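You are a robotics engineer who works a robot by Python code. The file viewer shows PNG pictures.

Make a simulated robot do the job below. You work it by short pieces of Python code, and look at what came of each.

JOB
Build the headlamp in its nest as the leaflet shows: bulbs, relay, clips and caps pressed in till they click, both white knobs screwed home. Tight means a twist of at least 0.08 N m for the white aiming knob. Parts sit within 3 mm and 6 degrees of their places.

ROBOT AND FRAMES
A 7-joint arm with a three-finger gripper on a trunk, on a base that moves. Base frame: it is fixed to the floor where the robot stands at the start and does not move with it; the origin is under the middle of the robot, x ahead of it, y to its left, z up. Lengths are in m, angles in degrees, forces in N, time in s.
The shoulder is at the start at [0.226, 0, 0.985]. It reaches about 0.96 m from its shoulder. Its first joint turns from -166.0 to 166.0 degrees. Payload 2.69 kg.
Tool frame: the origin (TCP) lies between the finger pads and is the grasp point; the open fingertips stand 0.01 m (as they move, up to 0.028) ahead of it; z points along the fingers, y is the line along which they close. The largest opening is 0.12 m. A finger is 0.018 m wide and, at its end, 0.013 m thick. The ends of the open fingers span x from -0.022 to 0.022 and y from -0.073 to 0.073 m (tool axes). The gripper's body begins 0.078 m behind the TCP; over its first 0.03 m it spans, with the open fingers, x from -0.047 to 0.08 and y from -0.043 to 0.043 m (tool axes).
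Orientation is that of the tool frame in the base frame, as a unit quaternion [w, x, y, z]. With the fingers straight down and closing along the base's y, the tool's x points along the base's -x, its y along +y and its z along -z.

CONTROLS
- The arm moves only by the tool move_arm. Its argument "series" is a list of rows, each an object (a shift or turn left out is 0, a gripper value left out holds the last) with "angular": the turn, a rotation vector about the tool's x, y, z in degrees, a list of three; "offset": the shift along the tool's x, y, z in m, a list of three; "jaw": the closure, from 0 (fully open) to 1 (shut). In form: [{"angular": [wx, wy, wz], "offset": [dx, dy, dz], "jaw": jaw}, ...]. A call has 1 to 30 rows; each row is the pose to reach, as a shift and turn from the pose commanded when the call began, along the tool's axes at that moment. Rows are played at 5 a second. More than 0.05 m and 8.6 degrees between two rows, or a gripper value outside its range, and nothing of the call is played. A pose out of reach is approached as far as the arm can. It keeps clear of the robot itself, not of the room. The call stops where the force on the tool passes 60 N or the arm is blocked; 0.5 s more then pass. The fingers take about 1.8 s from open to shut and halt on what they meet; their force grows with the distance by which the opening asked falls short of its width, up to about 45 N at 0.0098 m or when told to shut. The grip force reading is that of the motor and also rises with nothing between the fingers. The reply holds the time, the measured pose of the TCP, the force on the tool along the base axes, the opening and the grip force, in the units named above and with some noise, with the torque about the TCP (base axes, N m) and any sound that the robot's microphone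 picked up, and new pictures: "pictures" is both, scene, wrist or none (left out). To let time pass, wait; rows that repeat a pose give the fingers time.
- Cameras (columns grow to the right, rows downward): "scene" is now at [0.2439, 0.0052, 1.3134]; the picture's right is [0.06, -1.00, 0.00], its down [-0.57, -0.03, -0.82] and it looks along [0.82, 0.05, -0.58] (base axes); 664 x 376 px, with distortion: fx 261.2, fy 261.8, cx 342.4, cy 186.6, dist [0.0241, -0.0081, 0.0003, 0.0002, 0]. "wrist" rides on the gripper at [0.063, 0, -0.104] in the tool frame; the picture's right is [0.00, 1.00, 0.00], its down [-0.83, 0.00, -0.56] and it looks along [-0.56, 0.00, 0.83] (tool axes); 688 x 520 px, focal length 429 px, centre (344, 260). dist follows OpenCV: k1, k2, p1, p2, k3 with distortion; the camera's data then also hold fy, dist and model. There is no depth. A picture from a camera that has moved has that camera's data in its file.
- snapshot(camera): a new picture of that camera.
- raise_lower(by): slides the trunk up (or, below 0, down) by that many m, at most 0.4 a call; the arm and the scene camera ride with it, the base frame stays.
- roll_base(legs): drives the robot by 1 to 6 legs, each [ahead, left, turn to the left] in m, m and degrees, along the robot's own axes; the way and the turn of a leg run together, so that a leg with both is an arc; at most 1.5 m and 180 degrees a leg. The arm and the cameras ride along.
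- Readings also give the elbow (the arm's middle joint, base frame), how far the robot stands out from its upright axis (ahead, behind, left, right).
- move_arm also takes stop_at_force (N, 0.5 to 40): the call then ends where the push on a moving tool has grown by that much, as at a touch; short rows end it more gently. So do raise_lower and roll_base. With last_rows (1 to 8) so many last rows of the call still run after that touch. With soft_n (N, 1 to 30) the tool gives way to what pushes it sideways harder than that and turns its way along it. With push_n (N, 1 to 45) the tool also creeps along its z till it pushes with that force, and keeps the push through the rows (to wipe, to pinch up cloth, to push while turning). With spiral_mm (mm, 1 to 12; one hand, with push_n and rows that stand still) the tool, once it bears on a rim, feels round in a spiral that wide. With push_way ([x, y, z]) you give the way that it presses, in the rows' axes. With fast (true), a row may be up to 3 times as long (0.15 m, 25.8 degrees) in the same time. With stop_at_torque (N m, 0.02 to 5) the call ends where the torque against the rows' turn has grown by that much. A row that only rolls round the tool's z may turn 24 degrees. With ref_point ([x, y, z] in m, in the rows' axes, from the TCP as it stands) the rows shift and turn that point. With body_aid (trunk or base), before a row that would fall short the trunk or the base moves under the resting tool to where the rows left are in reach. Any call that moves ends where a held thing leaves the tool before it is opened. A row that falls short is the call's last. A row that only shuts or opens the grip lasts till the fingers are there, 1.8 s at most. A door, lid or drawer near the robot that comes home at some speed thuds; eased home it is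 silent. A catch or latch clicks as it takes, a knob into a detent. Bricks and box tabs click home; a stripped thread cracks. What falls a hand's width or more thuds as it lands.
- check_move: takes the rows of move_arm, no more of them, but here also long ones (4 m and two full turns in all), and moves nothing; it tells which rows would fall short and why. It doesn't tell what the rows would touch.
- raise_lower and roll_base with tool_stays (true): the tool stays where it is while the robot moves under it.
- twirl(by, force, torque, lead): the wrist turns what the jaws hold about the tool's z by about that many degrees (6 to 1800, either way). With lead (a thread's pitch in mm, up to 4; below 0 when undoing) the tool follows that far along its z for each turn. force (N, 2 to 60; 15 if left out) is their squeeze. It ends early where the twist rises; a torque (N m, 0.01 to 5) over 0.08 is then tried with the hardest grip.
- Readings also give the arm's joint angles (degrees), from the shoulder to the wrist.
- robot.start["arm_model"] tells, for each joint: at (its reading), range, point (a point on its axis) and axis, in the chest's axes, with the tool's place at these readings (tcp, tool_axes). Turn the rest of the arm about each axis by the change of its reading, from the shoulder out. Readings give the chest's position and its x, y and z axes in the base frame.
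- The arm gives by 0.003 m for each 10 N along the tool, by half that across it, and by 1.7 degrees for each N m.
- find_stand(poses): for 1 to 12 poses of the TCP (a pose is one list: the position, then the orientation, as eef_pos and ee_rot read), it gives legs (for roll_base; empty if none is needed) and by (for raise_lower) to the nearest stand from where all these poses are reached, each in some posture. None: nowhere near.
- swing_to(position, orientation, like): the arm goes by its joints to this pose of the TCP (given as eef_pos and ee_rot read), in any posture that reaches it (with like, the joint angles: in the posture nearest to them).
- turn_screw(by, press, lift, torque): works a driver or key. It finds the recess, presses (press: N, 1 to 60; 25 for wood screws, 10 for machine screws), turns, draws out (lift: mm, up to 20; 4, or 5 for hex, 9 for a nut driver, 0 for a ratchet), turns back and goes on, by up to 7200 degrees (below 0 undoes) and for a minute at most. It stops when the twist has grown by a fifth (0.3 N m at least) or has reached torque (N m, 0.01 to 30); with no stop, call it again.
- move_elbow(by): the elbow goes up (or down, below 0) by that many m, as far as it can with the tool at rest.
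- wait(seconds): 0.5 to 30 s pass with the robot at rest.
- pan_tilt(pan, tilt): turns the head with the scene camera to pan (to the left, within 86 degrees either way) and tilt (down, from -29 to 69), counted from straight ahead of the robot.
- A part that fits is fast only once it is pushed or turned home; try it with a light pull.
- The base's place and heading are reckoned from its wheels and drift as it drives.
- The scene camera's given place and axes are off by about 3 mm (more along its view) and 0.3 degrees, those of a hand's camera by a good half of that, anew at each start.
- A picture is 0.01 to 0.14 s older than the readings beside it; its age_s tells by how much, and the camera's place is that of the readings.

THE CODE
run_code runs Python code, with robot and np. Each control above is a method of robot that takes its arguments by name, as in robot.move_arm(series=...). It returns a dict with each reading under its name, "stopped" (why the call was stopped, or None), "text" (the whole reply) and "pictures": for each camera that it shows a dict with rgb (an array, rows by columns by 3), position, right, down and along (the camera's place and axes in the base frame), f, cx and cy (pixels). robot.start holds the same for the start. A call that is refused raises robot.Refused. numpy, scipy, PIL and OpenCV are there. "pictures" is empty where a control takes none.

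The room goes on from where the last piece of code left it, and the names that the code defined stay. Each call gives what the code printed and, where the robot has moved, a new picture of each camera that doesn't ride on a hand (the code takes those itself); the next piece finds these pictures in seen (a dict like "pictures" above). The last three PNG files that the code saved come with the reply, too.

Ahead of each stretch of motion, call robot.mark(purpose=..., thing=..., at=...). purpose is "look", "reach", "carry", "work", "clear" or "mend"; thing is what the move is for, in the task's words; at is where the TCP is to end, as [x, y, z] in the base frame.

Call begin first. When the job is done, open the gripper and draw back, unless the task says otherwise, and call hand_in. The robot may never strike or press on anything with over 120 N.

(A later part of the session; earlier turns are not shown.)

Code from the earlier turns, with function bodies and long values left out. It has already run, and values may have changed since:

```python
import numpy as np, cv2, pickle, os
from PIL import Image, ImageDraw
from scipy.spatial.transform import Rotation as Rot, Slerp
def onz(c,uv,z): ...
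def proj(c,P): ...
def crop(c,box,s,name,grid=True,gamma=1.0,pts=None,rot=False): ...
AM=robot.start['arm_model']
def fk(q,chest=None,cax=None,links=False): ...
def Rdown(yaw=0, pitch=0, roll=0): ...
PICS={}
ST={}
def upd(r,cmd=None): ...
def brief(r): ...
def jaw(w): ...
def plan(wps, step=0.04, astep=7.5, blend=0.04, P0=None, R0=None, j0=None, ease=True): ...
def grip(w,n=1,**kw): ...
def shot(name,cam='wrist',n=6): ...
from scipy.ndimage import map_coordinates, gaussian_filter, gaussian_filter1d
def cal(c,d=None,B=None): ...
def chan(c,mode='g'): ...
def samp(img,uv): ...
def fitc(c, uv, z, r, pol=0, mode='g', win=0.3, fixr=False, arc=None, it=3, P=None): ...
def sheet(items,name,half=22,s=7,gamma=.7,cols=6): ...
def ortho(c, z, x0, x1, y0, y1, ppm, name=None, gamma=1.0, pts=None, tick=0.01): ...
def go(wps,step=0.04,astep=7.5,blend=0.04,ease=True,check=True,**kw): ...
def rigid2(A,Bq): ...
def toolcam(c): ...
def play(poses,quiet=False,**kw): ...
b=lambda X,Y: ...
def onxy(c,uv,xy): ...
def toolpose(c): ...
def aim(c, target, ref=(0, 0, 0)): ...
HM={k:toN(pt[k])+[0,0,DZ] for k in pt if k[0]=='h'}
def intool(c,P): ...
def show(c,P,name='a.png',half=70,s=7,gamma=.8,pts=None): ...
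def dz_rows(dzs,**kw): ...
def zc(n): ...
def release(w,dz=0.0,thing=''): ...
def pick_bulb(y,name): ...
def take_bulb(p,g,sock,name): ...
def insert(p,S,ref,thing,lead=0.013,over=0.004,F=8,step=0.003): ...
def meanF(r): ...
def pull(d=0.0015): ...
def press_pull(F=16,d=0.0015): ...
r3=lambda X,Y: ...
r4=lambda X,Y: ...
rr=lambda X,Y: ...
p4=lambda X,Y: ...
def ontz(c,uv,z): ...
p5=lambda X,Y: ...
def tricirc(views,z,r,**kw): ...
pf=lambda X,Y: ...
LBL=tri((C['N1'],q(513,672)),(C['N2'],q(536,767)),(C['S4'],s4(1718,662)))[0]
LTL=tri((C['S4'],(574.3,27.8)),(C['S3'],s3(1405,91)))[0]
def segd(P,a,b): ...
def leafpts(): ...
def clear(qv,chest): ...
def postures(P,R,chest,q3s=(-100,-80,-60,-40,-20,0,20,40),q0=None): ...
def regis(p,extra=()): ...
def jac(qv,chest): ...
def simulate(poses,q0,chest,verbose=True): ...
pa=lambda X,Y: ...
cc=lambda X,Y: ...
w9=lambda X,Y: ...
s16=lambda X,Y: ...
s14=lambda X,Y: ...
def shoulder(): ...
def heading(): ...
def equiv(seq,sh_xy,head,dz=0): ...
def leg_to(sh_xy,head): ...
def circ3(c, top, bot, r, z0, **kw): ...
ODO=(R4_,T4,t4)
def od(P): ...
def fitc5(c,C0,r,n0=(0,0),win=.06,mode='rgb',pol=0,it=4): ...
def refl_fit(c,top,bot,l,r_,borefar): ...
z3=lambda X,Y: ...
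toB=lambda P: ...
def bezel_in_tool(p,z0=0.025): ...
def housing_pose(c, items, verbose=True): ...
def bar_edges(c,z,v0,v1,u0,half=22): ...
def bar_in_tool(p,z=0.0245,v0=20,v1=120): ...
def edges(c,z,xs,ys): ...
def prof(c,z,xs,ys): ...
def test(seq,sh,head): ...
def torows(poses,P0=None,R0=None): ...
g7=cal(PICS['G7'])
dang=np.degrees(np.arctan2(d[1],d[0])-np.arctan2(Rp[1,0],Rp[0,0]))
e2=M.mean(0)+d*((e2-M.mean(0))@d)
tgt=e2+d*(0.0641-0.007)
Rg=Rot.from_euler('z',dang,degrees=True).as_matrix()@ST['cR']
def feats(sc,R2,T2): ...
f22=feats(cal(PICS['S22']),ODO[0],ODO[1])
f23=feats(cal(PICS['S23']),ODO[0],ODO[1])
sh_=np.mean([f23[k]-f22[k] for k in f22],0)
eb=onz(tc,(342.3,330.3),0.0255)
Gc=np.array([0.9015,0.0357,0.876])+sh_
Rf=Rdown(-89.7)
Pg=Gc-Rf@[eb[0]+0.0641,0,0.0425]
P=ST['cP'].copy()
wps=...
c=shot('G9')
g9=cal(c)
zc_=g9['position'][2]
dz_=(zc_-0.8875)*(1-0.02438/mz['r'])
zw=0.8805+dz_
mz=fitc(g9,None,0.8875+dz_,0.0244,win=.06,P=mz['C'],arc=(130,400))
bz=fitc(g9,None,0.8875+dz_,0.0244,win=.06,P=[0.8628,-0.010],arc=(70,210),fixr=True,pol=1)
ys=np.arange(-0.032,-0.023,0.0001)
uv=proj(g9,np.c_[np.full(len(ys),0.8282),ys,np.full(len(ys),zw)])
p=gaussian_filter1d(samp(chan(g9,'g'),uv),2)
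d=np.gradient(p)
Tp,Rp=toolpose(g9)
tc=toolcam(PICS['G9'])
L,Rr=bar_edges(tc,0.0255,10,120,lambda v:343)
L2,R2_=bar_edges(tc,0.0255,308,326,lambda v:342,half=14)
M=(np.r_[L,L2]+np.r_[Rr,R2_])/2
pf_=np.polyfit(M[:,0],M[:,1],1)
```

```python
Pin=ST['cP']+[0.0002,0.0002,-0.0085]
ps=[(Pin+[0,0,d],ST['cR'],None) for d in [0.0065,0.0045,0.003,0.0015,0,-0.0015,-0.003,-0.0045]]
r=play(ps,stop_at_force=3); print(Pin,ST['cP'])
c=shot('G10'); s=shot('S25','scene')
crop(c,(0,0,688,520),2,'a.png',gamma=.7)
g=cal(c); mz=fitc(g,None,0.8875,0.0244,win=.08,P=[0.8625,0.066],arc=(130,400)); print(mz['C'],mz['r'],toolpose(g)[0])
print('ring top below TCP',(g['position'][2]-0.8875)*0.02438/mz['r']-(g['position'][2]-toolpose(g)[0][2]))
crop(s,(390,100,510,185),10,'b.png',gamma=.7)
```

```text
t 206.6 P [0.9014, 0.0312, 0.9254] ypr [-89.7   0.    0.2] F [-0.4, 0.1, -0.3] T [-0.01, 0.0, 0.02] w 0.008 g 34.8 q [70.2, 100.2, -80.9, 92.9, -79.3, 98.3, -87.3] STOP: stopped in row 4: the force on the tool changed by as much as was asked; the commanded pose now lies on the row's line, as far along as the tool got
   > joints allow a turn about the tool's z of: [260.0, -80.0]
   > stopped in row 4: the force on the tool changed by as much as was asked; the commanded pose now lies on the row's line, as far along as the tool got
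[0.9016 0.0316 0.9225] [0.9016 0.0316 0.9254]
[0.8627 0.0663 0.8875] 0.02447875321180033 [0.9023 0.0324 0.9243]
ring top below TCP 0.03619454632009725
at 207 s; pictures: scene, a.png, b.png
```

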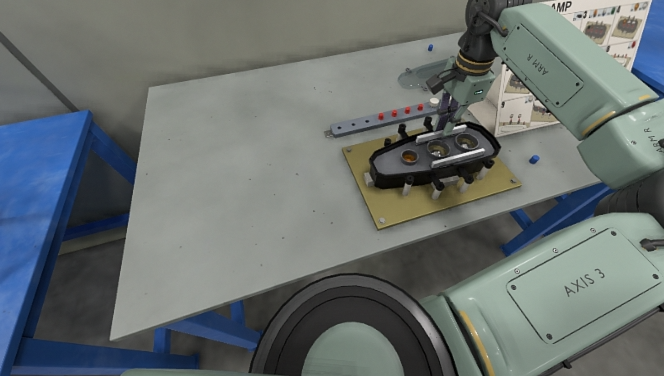

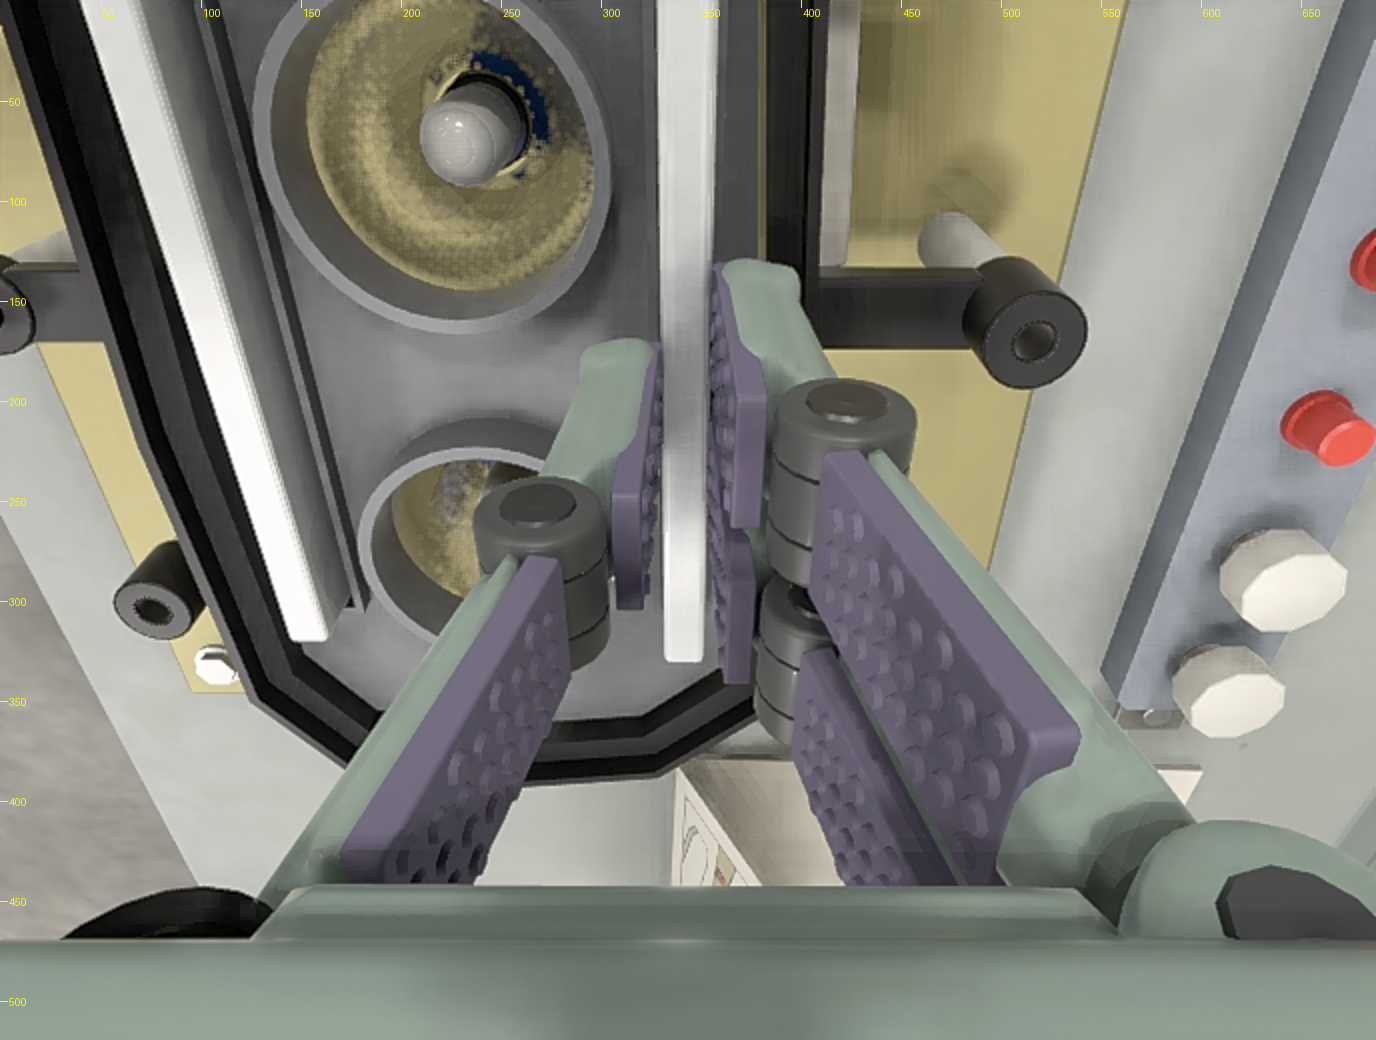

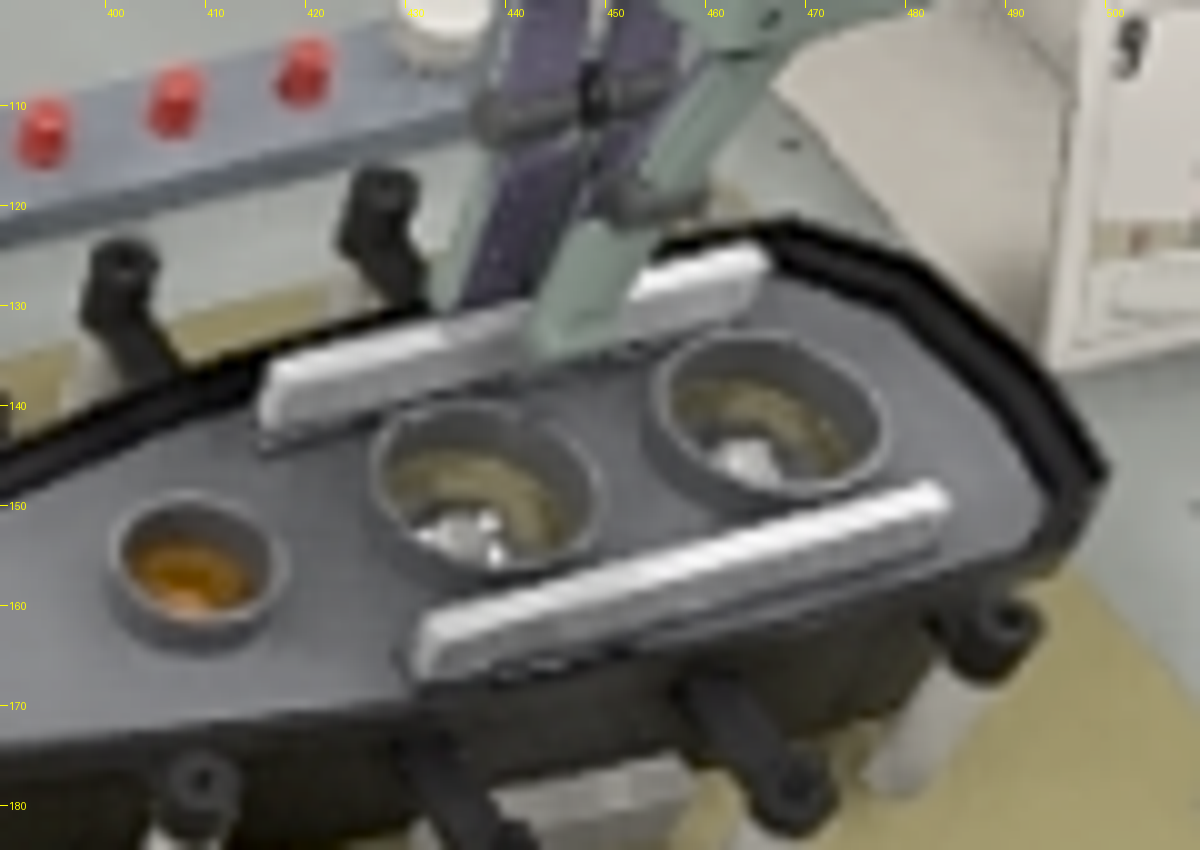

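```python
P=ST['cP'].copy()
ps=[(P+[dx,0,dz],ST['cR'],None) for dx,dz in [(-0.0005,0),(-0.0009,-0.0005),(-0.001,-0.0013),(-0.001,-0.0025),(-0.0009,-0.004),(-0.0008,-0.0055),(-0.0008,-0.007),(-0.0008,-0.0085)]]
r=play(ps,stop_at_force=4); print(ST['cP'])
c=shot('G11'); s=shot('S26','scene')
crop(c,(0,0,688,520),2,'a.png',gamma=.7)
g=cal(c); mz=fitc(g,None,0.8875,0.0244,win=.08,P=[0.8625,0.066],arc=(130,400)); print(mz['C'],mz['r'],toolpose(g)[0])
print('ring top below TCP',(g['position'][2]-0.8875)*0.02438/mz['r']-(g['position'][2]-toolpose(g)[0][2]))
crop(s,(390,100,510,185),10,'b.png',gamma=.7)
```

```text
t 208.9 P [0.9017, 0.0314, 0.9207] ypr [-89.7   0.    0.2] F [0.1, -0.1, 0.6] T [-0.02, 0.0, -0.01] w 0.008 g 35.1 q [70.5, 99.9, -81.2, 93.4, -79.6, 97.9, -87.2] STOP: stopped in row 8: the force on the tool changed by as much as was asked; the commanded pose now lies on the row's line, as far along as the tool got
   > joints allow a turn about the tool's z of: [260.0, -80.0]
   > stopped in row 8: the force on the tool changed by as much as was asked; the commanded pose now lies on the row's line, as far along as the tool got
[0.9007 0.0316 0.9206]
[0.8615 0.0656 0.8875] 0.02455472286815058 [0.9    0.0322 0.92  ]
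ring top below TCP 0.03156743486363725
at 209 s; pictures: scene, a.png, b.png
```

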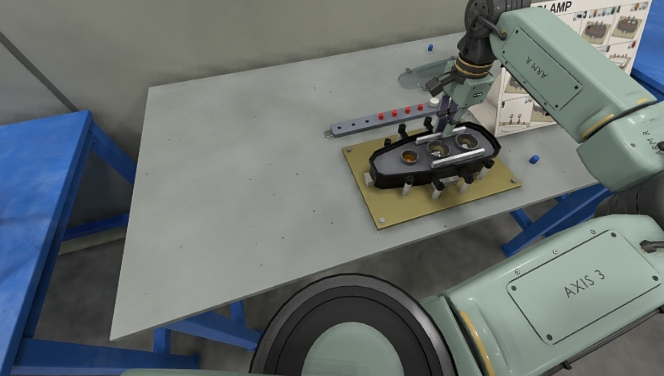

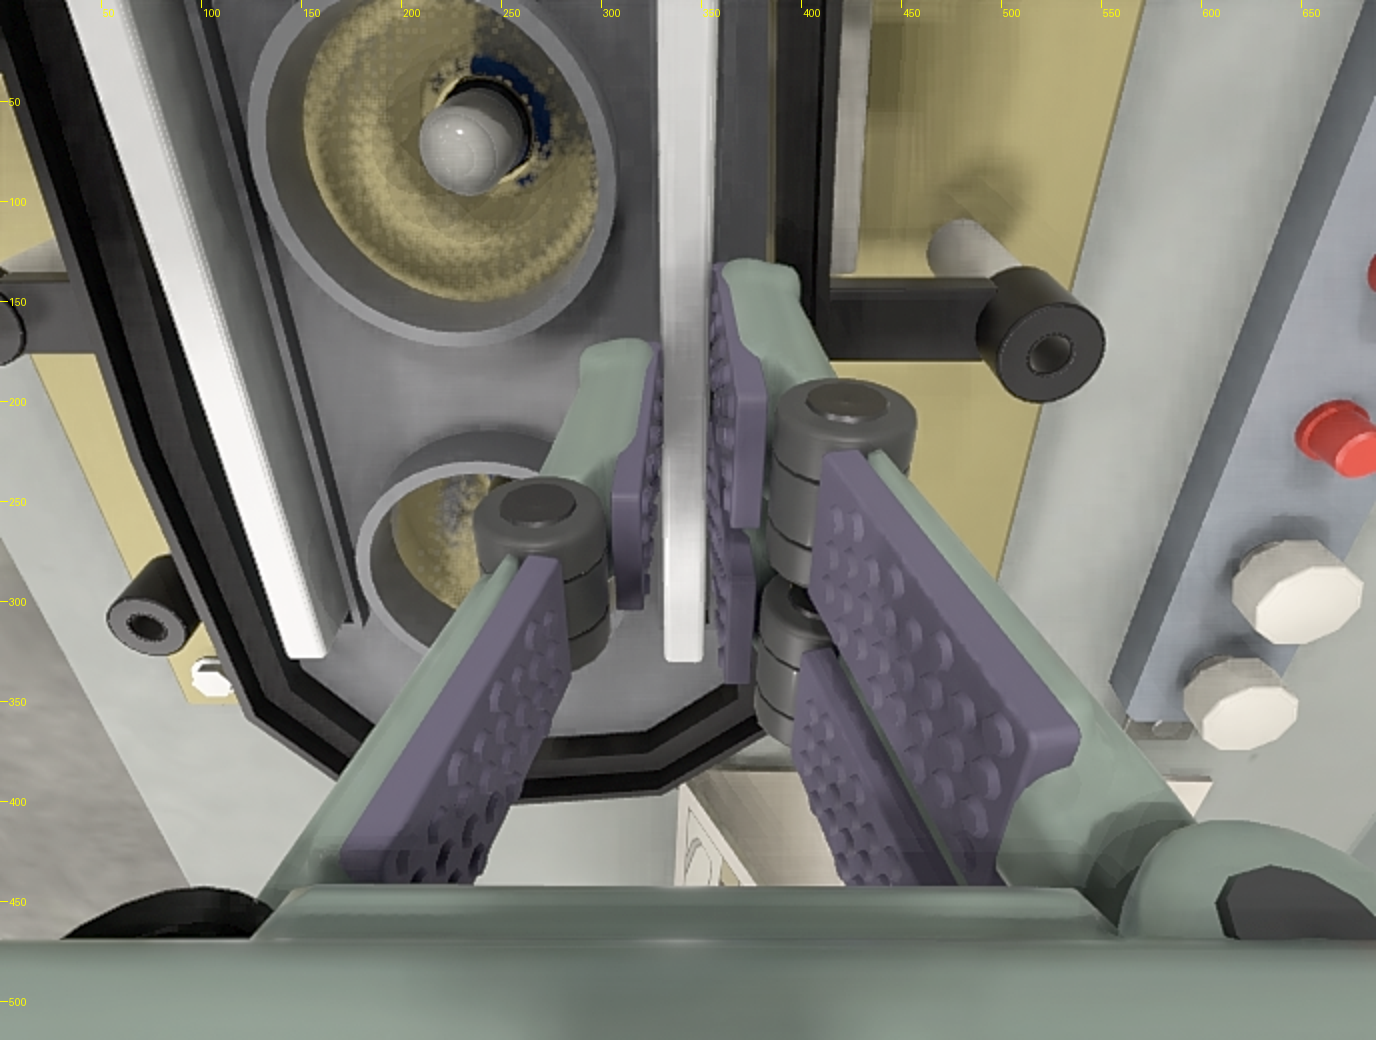

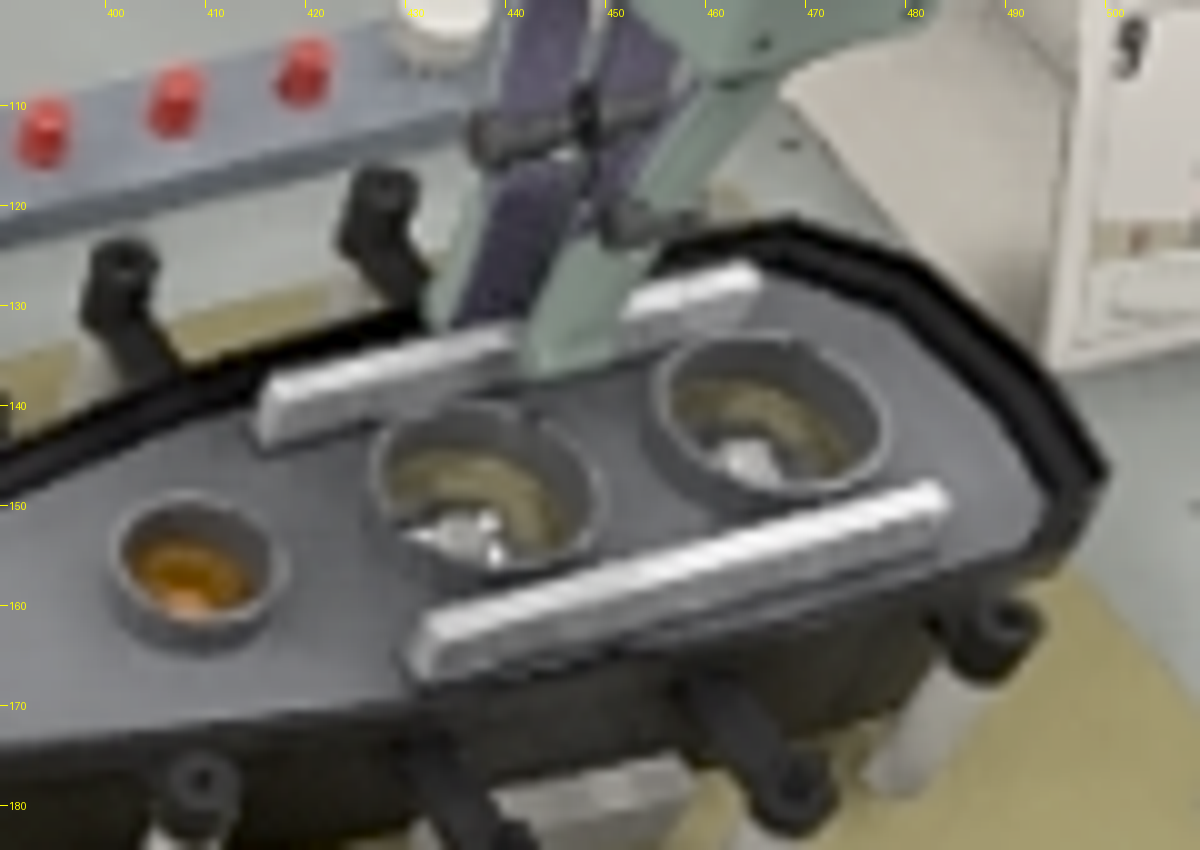

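```python
P=ST['cP'].copy()
robot.mark(purpose='clear',thing='light guide',at=[float(x) for x in P+[0,0.02,0.06]])
r=play([(P+[0,0,0],ST['cR'],jaw(0.0115)),(P+[0,0,0.001],ST['cR'],jaw(0.0115)),(P+[0,0,0.006],ST['cR'],jaw(0.012)),(P+[0,0,0.016],ST['cR'],jaw(0.018)),(P+[-0.002,0.004,0.036],ST['cR'],jaw(0.032)),(P+[-0.008,0.014,0.052],ST['cR'],jaw(0.046)),(P+[-0.014,0.024,0.06],ST['cR'],jaw(0.06))])
c=shot('G12'); s=shot('S27','scene')
crop(c,(0,0,688,520),2,'a.png',gamma=.7)
crop(s,(390,100,510,185),10,'b.png',gamma=.7)
```

```text
t 210.8 P [0.8851, 0.0548, 0.9809] ypr [-89.8   0.1  -0.1] F [-0.5, 0.2, -0.7] T [-0.02, 0.02, 0.04] w 0.0598 g 0.1 q [71.8, 104.5, -75.9, 95.4, -74.0, 102.3, -84.4]  
   > joints allow a turn about the tool's z of: [130.0, -90.0]
at 211 s; pictures: scene, a.png, b.png
```

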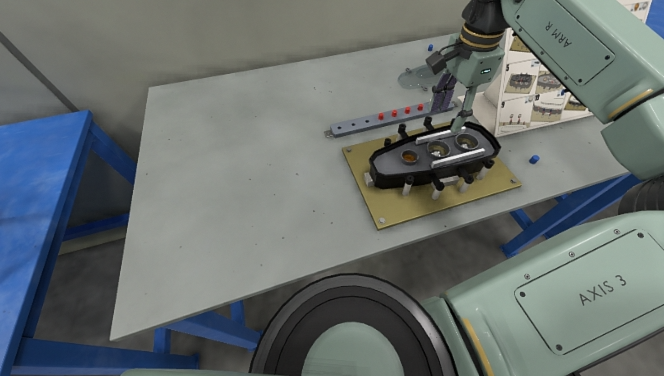

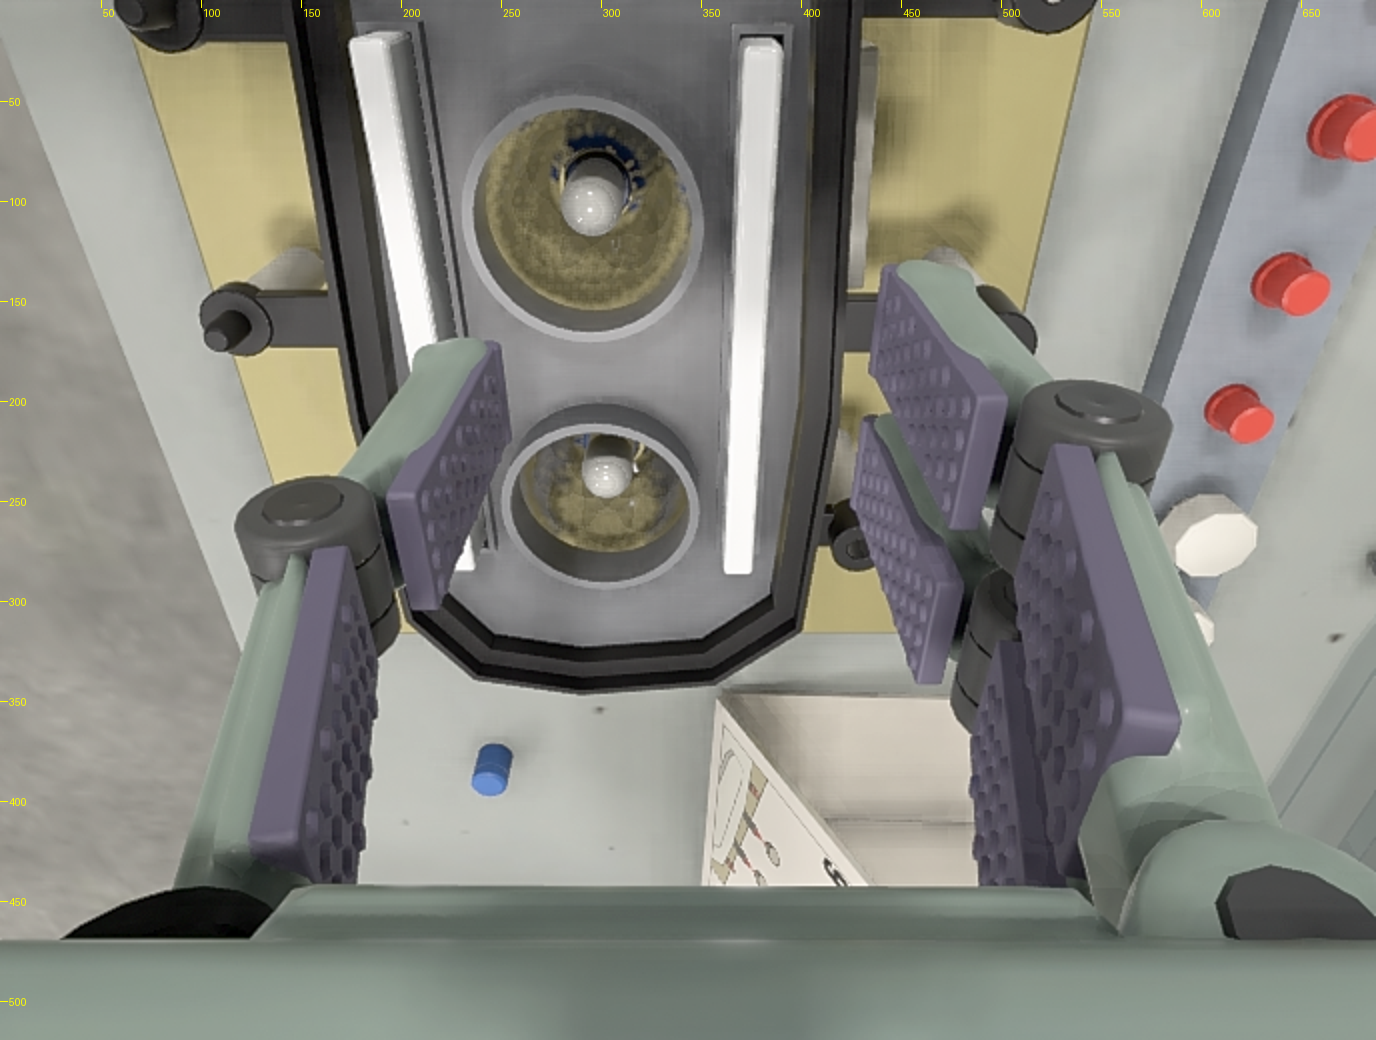

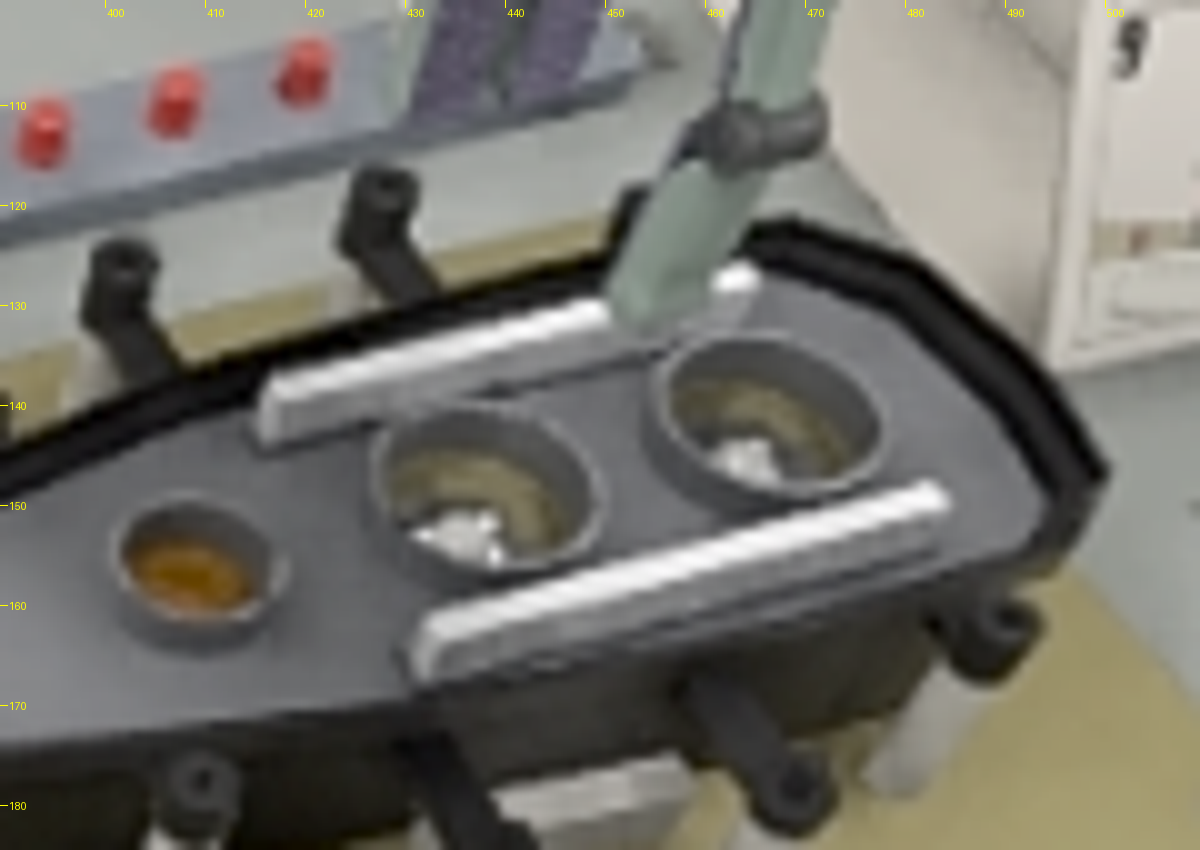

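```python
g=cal(PICS['G12']); mz=fitc(g,None,0.8875,0.0244,win=.08,P=[0.862,0.066]); dz_=(g['position'][2]-0.8875)*(1-0.02438/mz['r']); print(mz['C'],dz_)
for nm,a_,b2 in[('far',(381,20),(369,287)),('near',(184.5,18.5),(229,285.3))]:
    A1_=onz(g,a_,0.893+dz_);B1_=onz(g,b2,0.893+dz_); print(nm,A1_,B1_,np.linalg.norm(A1_-B1_))
def cax_of(p):
    return None
def armpts(p,head):
    Z=Rot.from_euler('z',head,degrees=True).as_matrix(); return fk(p['q'],p['chest'],Z.T,links=True)
def axes_of(q,head):
    T=np.eye(3); out=[]
    for i in range(7):
        a=np.array(AM['axis'][i]);a=a/np.linalg.norm(a); out.append(Rot.from_euler('z',head,degrees=True).apply(T@a)); T=T@Rot.from_rotvec(a*np.radians(q[i]-AM['at'][i])).as_matrix()
    return np.array(out)
def draw_arm(name,head,box,s_,fn):
    p=PICS[name]; sc=cal(p); P,R,L=armpts(p,head); ax=axes_of(p['q'],head); im=crop(sc,box,s_,fn,gamma=.7); d=ImageDraw.Draw(im)
    def poly(Q,col): 
        u=(proj(sc,Q)-box[:2]+.5)*s_; d.line([tuple(x) for x in u],fill=col)
    th=np.linspace(0,6.283,40)[:,None]; a6=ax[5]; e1=np.cross(a6,ax[4]); e1/=np.linalg.norm(e1); e2=np.cross(a6,e1)
    for sgn in(-1,1): poly(L[5]+sgn*0.045*a6+0.045*(np.cos(th)*e1+np.sin(th)*e2),(255,0,0))
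    for zt in(-0.15,): poly(P+zt*R[:,2]+0.04*(np.cos(th)*R[:,0]+np.sin(th)*R[:,1]),(0,255,255))
    poly(np.array([L[3],L[4],L[5],P]),(255,255,0))
    f=ax[4]; g1_=a6; g2_=np.cross(f,a6)
    for t in(0.08,0.2):
        C=L[5]-t*(L[5]-L[4])/np.linalg.norm(L[5]-L[4]); poly(C+0.045*np.array([g1_+g2_,g1_-g2_,-g1_-g2_,-g1_+g2_,g1_+g2_]),(255,0,255))
    im.save(fn)
draw_arm('S22',-21.3,np.array([480,0,664,230]),4.5,'a.png')
draw_arm('S16',-21.3,np.array([450,20,664,230]),4.5,'b.png')
draw_arm('S26',-21.2,np.array([420,0,664,200]),4.5,'c.png')
```

```text
[0.8627 0.0658 0.8875] 0.00016079246790245033
far [0.9003 0.1036 0.8932] [ 0.9016 -0.0272  0.8932] 0.13078530828223345
near [0.824  0.1031 0.8932] [ 0.8235 -0.0269  0.8932] 0.13007077208691042
at 211 s; pictures: a.png, b.png, c.png
```

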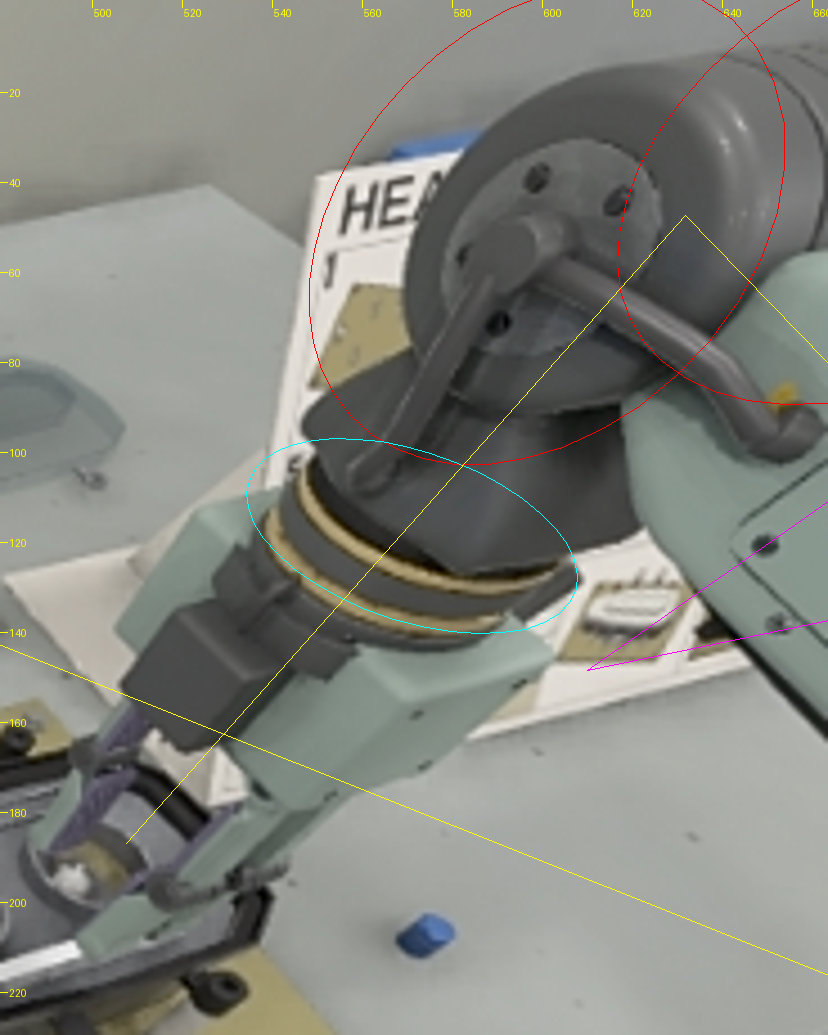

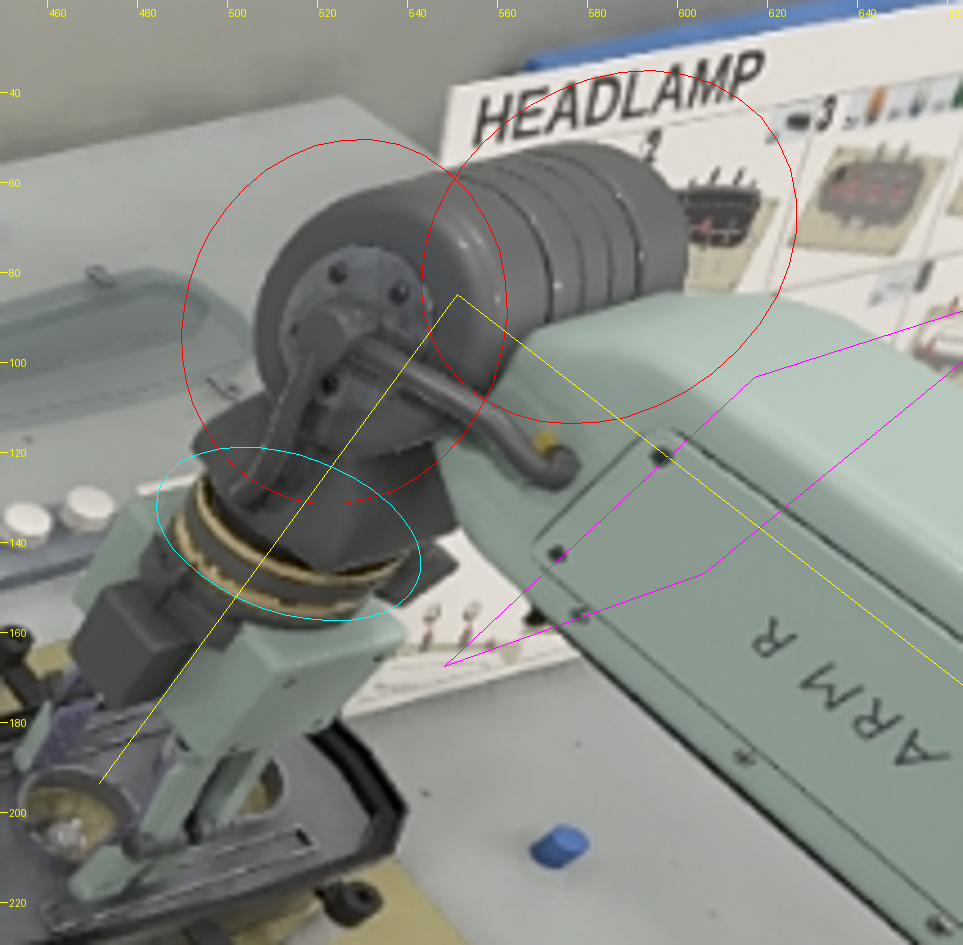

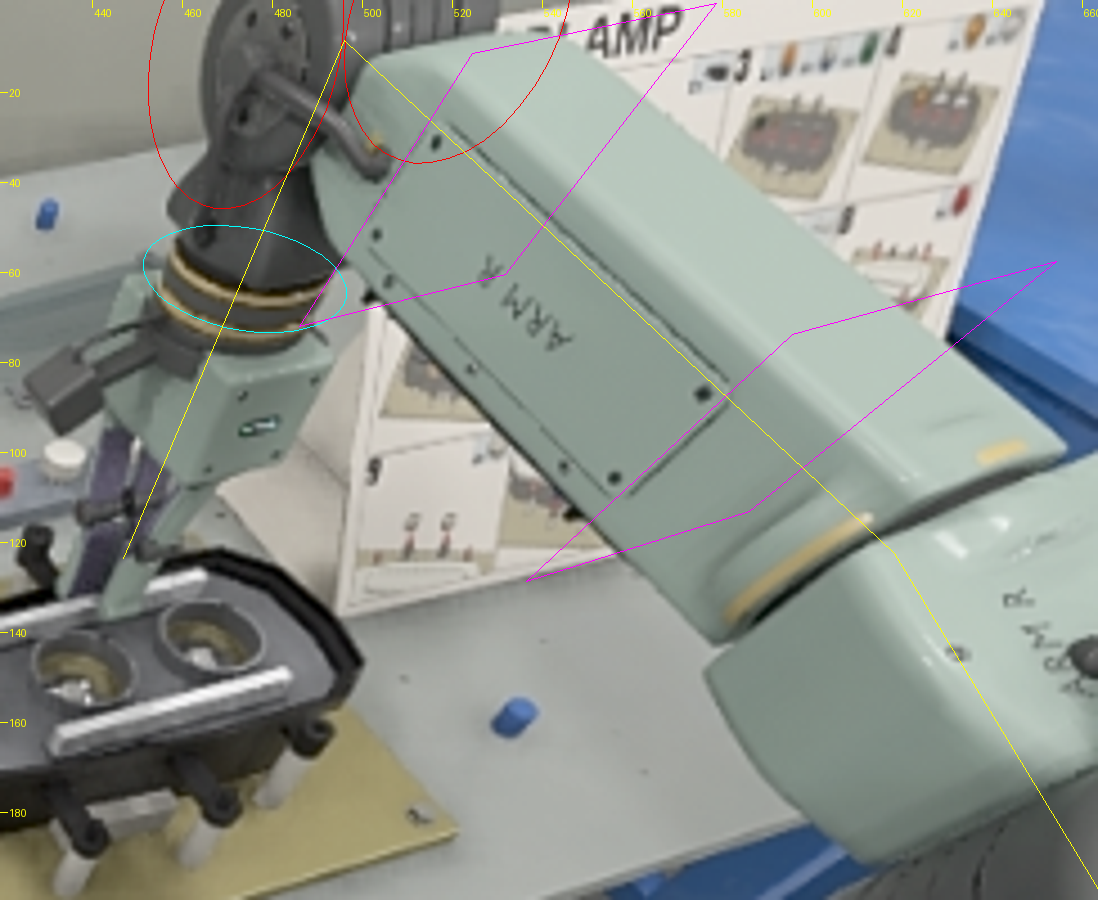

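```python
LOFF=np.array([0.0035,0.0085,0])
def leafpts2():
    a=np.array([LBL+(LTL-LBL)*u+[0,-v,0] for u in np.linspace(0,1,40) for v in (0,0.02,0.05,0.1,0.15,0.2,0.3)]+[LTL+[0,-v,0] for v in np.linspace(0,0.3,40)])
    return a+LOFF
def boxd(LP,C,Rm,h):
    d=np.abs((LP-C)@Rm)-h; return (np.linalg.norm(np.clip(d,0,None),axis=1)+np.minimum(d.max(1),0)).min()
def cyld(LP,C,a,r_,h):
    t=(LP-C)@a; rr=np.linalg.norm(LP-C-t[:,None]*a,axis=1); d=np.c_[rr-r_,abs(t)-h]; return (np.linalg.norm(np.clip(d,0,None),axis=1)+np.minimum(d.max(1),0)).min()
def Zc(head): return Rot.from_euler('z',head,degrees=True).as_matrix()
def chest_of(sh,head,z=1.033): return np.r_[np.array(sh[:2])-0.1*Zc(head)[:2,0],z]
def clear2(qv,chest,head):
    P,R,L=fk(qv,chest,Zc(head).T,links=True); ax=axes_of(qv,head); LP=leafpts2()
    f=(L[5]-L[4]); n=np.linalg.norm(f); f/=n
    d={'upper':segd(LP,L[1],L[3])-0.065,'elbow':segd(LP,L[3],L[4])-0.06,
       'fore':boxd(LP,(L[4]+L[5])/2-0.01*f,np.c_[f,ax[5],np.cross(f,ax[5])],np.array([n/2-0.01,0.04,0.04])),
       'wrist':cyld(LP,L[5],ax[5],0.033,0.05),'neck':cyld(LP,P-0.17*R[:,2],R[:,2],0.042,0.04),
       'grip':boxd(LP,P+R@[0.02,0,-0.108],R,np.array([0.07,0.06,0.032]))}
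    k=min(d,key=d.get); return d[k],k,L[3]
def sim2(poses,q0,chest,head,verbose=True):
    Z=Zc(head); qv=np.array(q0,float); out=[]
    for Pt,Rt,_ in poses:
        Pl=Z.T@(np.array(Pt)-chest); Rl=Z.T@Rt
        for it in range(4):
            P,R,J=jac(qv,np.zeros(3)); e=np.r_[Pl-P,Rot.from_matrix(Rl@R.T).as_rotvec()]; qv=qv+np.linalg.pinv(J)@e*(0.5 if it<2 else 1)
        out.append((qv.copy(),)+clear2(qv,chest,head))
    if verbose:
        i=int(np.argmin([o[1] for o in out])); print('end q',np.round(qv),'elbow',out[-1][3].round(3),'min clearance',round(out[i][1],3),out[i][2],'at row',i,'of',len(out),'end',round(out[-1][1],3),'min elbow z',round(min(o[3][2] for o in out),3))
    return out
def sim_from(sh,head,wps,q0=None,**kw):
    ch=chest_of(sh,head); q0=ST['q'] if q0 is None else q0; P0,R0=fk(q0,ch,Zc(head).T)
    print(sh,'start',P0.round(3),end=' '); return sim2(plan(wps,P0=P0,R0=R0,**kw),q0,ch,head)
for sh in[(0.73,0.34),(0.75,0.34),(0.76,0.33),(0.76,0.36)]:
    for gy in(-0.13,-0.15):
        o=sim_from(sh,-21.2,[((1.205,gy+0.02,0.95),Rdown(-87),None),((1.213,gy,0.90),None,None),((1.213,gy,0.866),None,None)])
```

```text
(0.73, 0.34) start [ 1.097 -0.006  0.982] end q [  49.   96.  -88.   52.  -87.   95. -111.] elbow [0.883 0.014 1.069] min clearance 0.032 fore at row 7 of 8 end 0.032 min elbow z 1.069
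(0.73, 0.34) start [ 1.097 -0.006  0.982] end q [  47.   96.  -89.   45.  -87.   95. -116.] elbow [0.896 0.02  1.069] min clearance 0.026 fore at row 7 of 8 end 0.026 min elbow z 1.069
(0.75, 0.34) start [ 1.117 -0.006  0.982] end q [  54.   96.  -88.   58.  -86.   95. -109.] elbow [0.878 0.004 1.069] min clearance 0.028 fore at row 6 of 7 end 0.028 min elbow z 1.069
(0.75, 0.34) start [ 1.117 -0.006  0.982] end q [  52.   96.  -88.   52.  -87.   95. -113.] elbow [0.889 0.008 1.069] min clearance 0.02 fore at row 7 of 8 end 0.02 min elbow z 1.069
(0.76, 0.33) start [ 1.127 -0.016  0.982] end q [  56.   96.  -88.   64.  -86.   95. -107.] elbow [ 0.873 -0.012  1.07 ] min clearance 0.02 fore at row 6 of 7 end 0.02 min elbow z 1.07
(0.76, 0.33) start [ 1.127 -0.016  0.982] end q [  55.   96.  -88.   58.  -86.   95. -110.] elbow [ 0.881 -0.009  1.069] min clearance 0.012 fore at row 6 of 7 end 0.012 min elbow z 1.069
(0.76, 0.36) start [1.127 0.014 0.982] end q [  54.   95.  -88.   55.  -87.   95. -113.] elbow [0.887 0.023 1.069] min clearance 0.036 fore at row 6 of 7 end 0.036 min elbow z 1.069
(0.76, 0.36) start [1.127 0.014 0.982] end q [  52.   95.  -88.   48.  -87.   95. -117.] elbow [0.9   0.028 1.068] min clearance 0.03 fore at row 7 of 8 end 0.03 min elbow z 1.068
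at 211 s; pictures: none, as the robot has not moved
```

```python
o=sim_from((0.73,0.345),-21.2,[((1.2,-0.10,0.95),Rdown(-87),None),((1.212,-0.12,0.90),None,None),((1.212,-0.12,0.866),None,None)])
test([((1.2,-0.10,0.95),Rdown(-87)),((1.212,-0.12,0.866),Rdown(-87))],(0.73,0.345),-21.2)
leg=leg_to((0.73,0.345),-21.2); leg[2]=0.; print(leg)
robot.mark(purpose='reach',thing='lens',at=[1.212,-0.12,0.866])
r=robot.roll_base(legs=[leg]); upd(r); brief(r); print(r['robot x, y, heading'],shoulder(),heading(),r['text'][-300:])
s=shot('S28','scene'); c=shot('E1'); crop(s,(0,0,664,376),2,'a.png'); crop(c,(0,0,688,520),2,'b.png')
```

```text
(0.73, 0.345) start [ 1.097 -0.001  0.982] end q [  50.   96.  -88.   54.  -86.   95. -110.] elbow [0.879 0.017 1.07 ] min clearance 0.038 fore at row 6 of 7 end 0.038 min elbow z 1.07
(0.73, 0.345) -21.2 [0.647, 0.67] every row is in reach
[0.21421086798373332, 0.027238527292962667, 0.0]
t 212.7 P [1.0993, 0.0013, 0.9803] ypr [-89.8  -0.   -0.2] F [0.3, -0.6, -0.5] T [0.0, 0.05, 0.01] w 0.0598 g 0.1 q [71.7, 104.4, -76.0, 95.3, -74.0, 102.3, -84.5]  
[0.5222, 0.4295, -21.5] [0.7333 0.3486 1.0311] -21.258811736825002 0011, 1.1289]
trunk travel left (down, up): [-0.609, 0.004]
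robot x, y, heading: [0.5222, 0.4295, -21.5]
stands out: [0.748, 0.306, 0.306, 0.388]
chest position: [0.6401, 0.3849, 1.0311]
chest axes: [[0.932, -0.3626, -0.0004], [0.3626, 0.932, 0.0], [0.0004, -0.0002, 1.0]]
head pan, tilt: [3.4, 55.0]
at 213 s; pictures: scene, a.png, b.png
```

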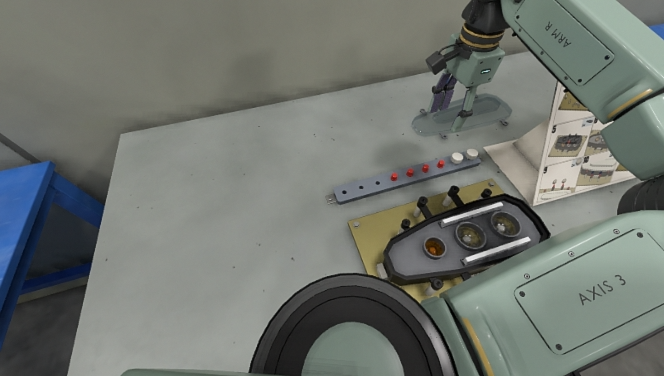

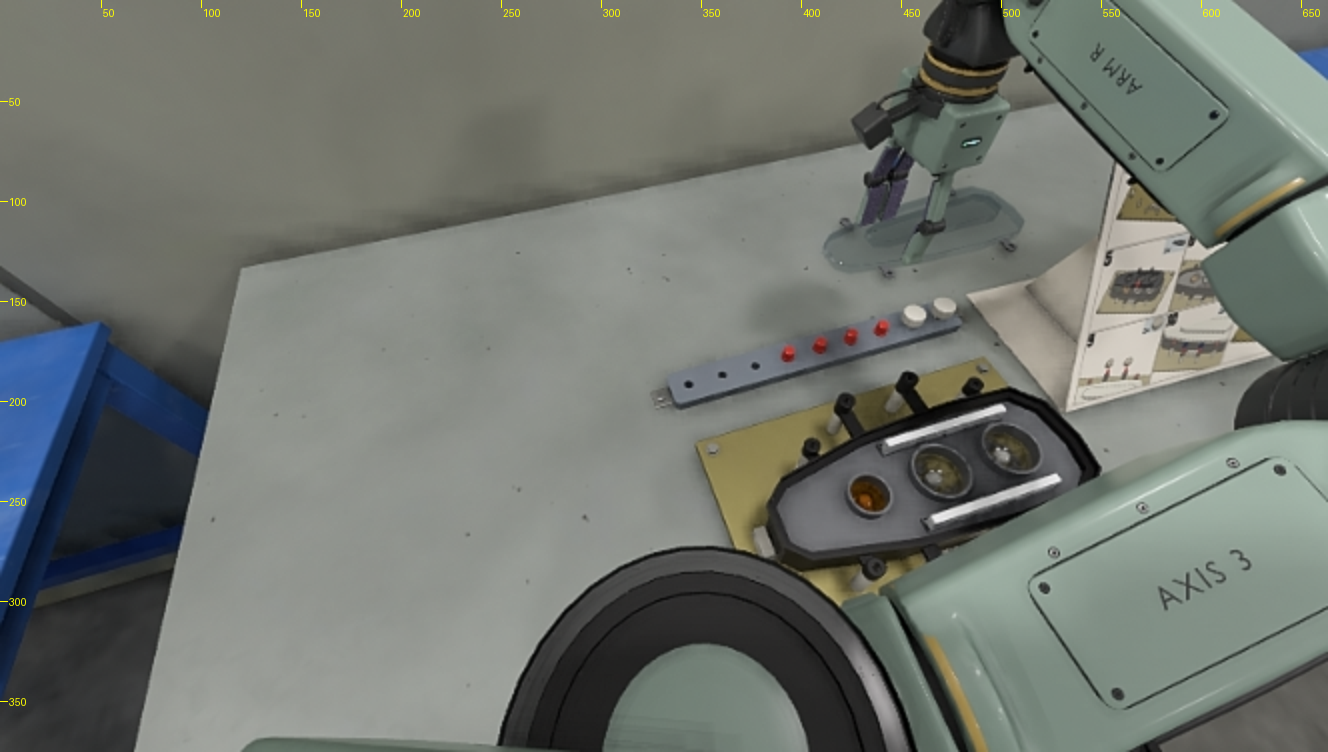

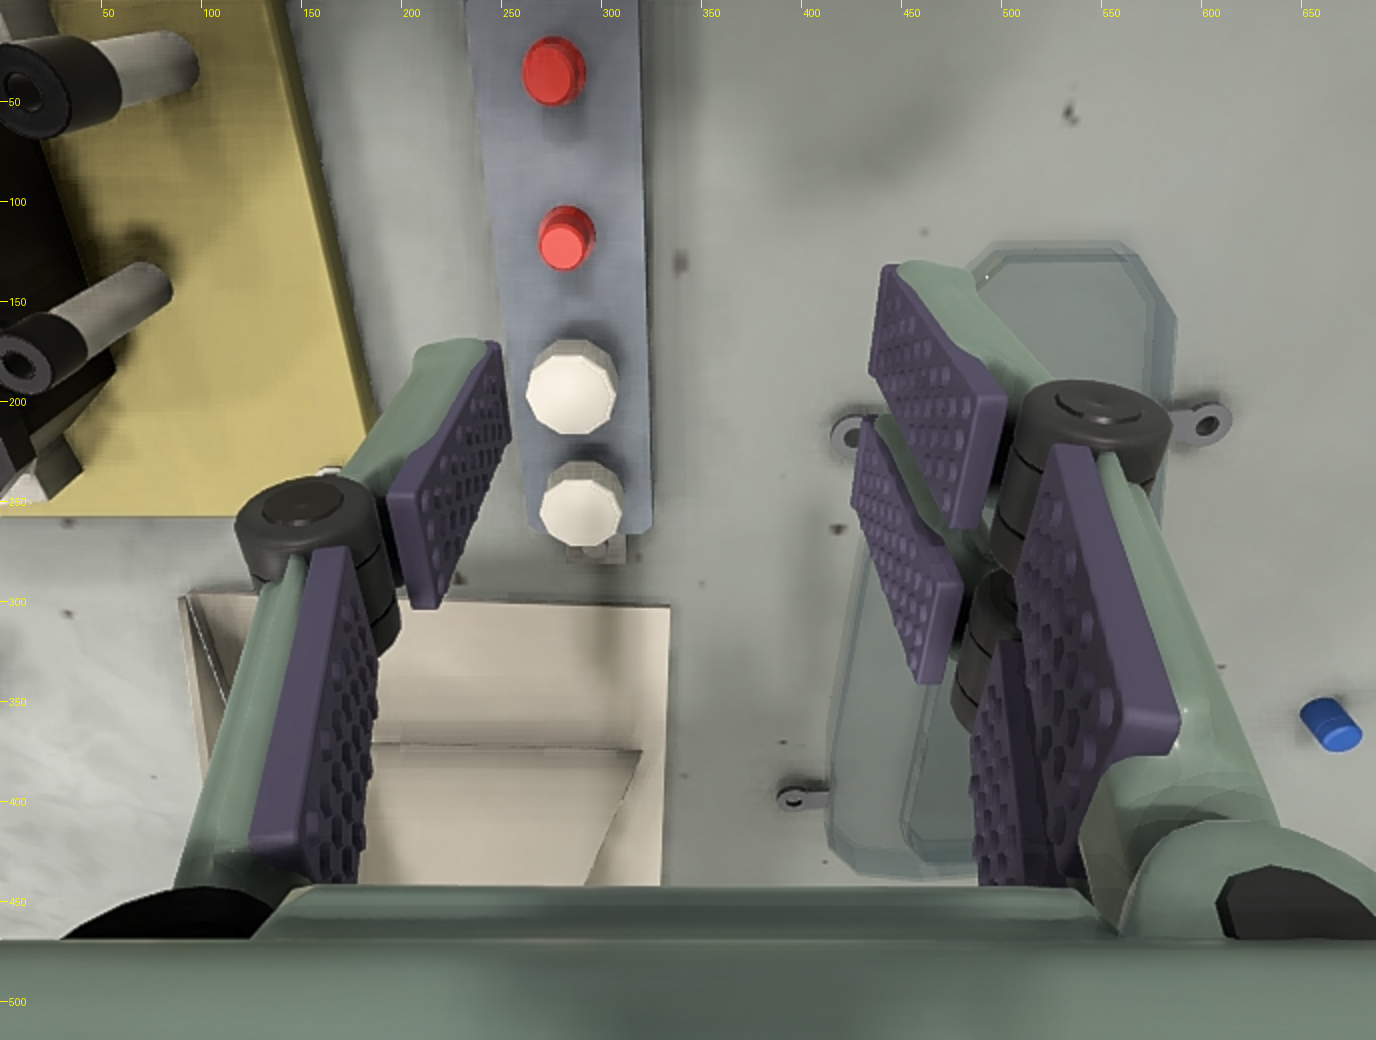

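```python
e1=cal(PICS['E1'])
EF={'hFL':fitc(e1,(603.5,211.5),0.828,0.0036,mode='g',win=.35),'hNL':fitc(e1,(427,218),0.828,0.008,mode='g',win=.25,arc=(100,260),fixr=True),'hNR':fitc(e1,(396.5,399.5),0.828,0.008,mode='g',win=.25)}
for k,f in EF.items(): print(k,f['C'],f['r'])
t,R2,T2,res=rigid2([HM[k] for k in EF],[f['C'] for f in EF.values()]); print(np.degrees(t),res*1e3)
GL=np.r_[R2@[0.859,0.105]+T2,0.866]; print('grip',GL,'CoM',R2@[0.859,0.062]+T2)
K={'c3':fitc(e1,(274,38),0.845,0.006,mode='rgb',win=.25),'c4':fitc(e1,(280.5,123),0.845,0.006,mode='rgb',win=.25),'k1':fitc(e1,(285,197),0.85,0.013,mode='rgb',win=.2),'k2':fitc(e1,(290,256),0.85,0.013,mode='rgb',win=.2),'cap2':fitc(e1,(671,367.5),0.835,0.007,mode='rgb',win=.3)}
for k,f in K.items(): print(k,f['C'],f['r'])
sheet([(k,e1,f['uv'],f['out']) for k,f in {**EF,**K}.items()],'a.png',half=30,s=5,cols=4)
print('leaflet foot',onz(e1,(89.5,298),0.82),onz(e1,(335,303),0.82),onz(e1,(331,440),0.82))
g12=cal(PICS['G12']); print(onz(g12,(358.5,349),0.82),onz(g12,(474,350),0.82))
```

```text
hFL [ 1.2736 -0.066   0.828 ] 0.0036998376515322015
hNL [ 1.1565 -0.0723  0.828 ] 0.008
hNR [ 1.1514 -0.2609  0.828 ] 0.007881604635104929
2.6594020964017346 [[ 0.5069  0.4852]
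 [-0.1914  0.6687]
 [-0.3155 -1.1539]]
grip [ 1.2173 -0.1224  0.866 ] CoM [ 1.2193 -0.1653]
c3 [1.0646 0.0381 0.845 ] 0.0062872432226424605
c4 [ 1.0653 -0.0048  0.845 ] 0.005523625760961948
k1 [ 1.0655 -0.047   0.85  ] 0.013005292739120038
k2 [ 1.0659 -0.0892  0.85  ] 0.013032202481140133
cap2 [ 1.3765 -0.2082  0.835 ] 0.007892413308988886
leaflet foot [ 0.9013 -0.1504  0.82  ] [ 1.0948 -0.1528  0.82  ] [ 1.0906 -0.3351  0.82  ]
[ 0.9017 -0.1508  0.82  ] [ 1.0015 -0.1509  0.82  ]
at 213 s; pictures: a.png
```

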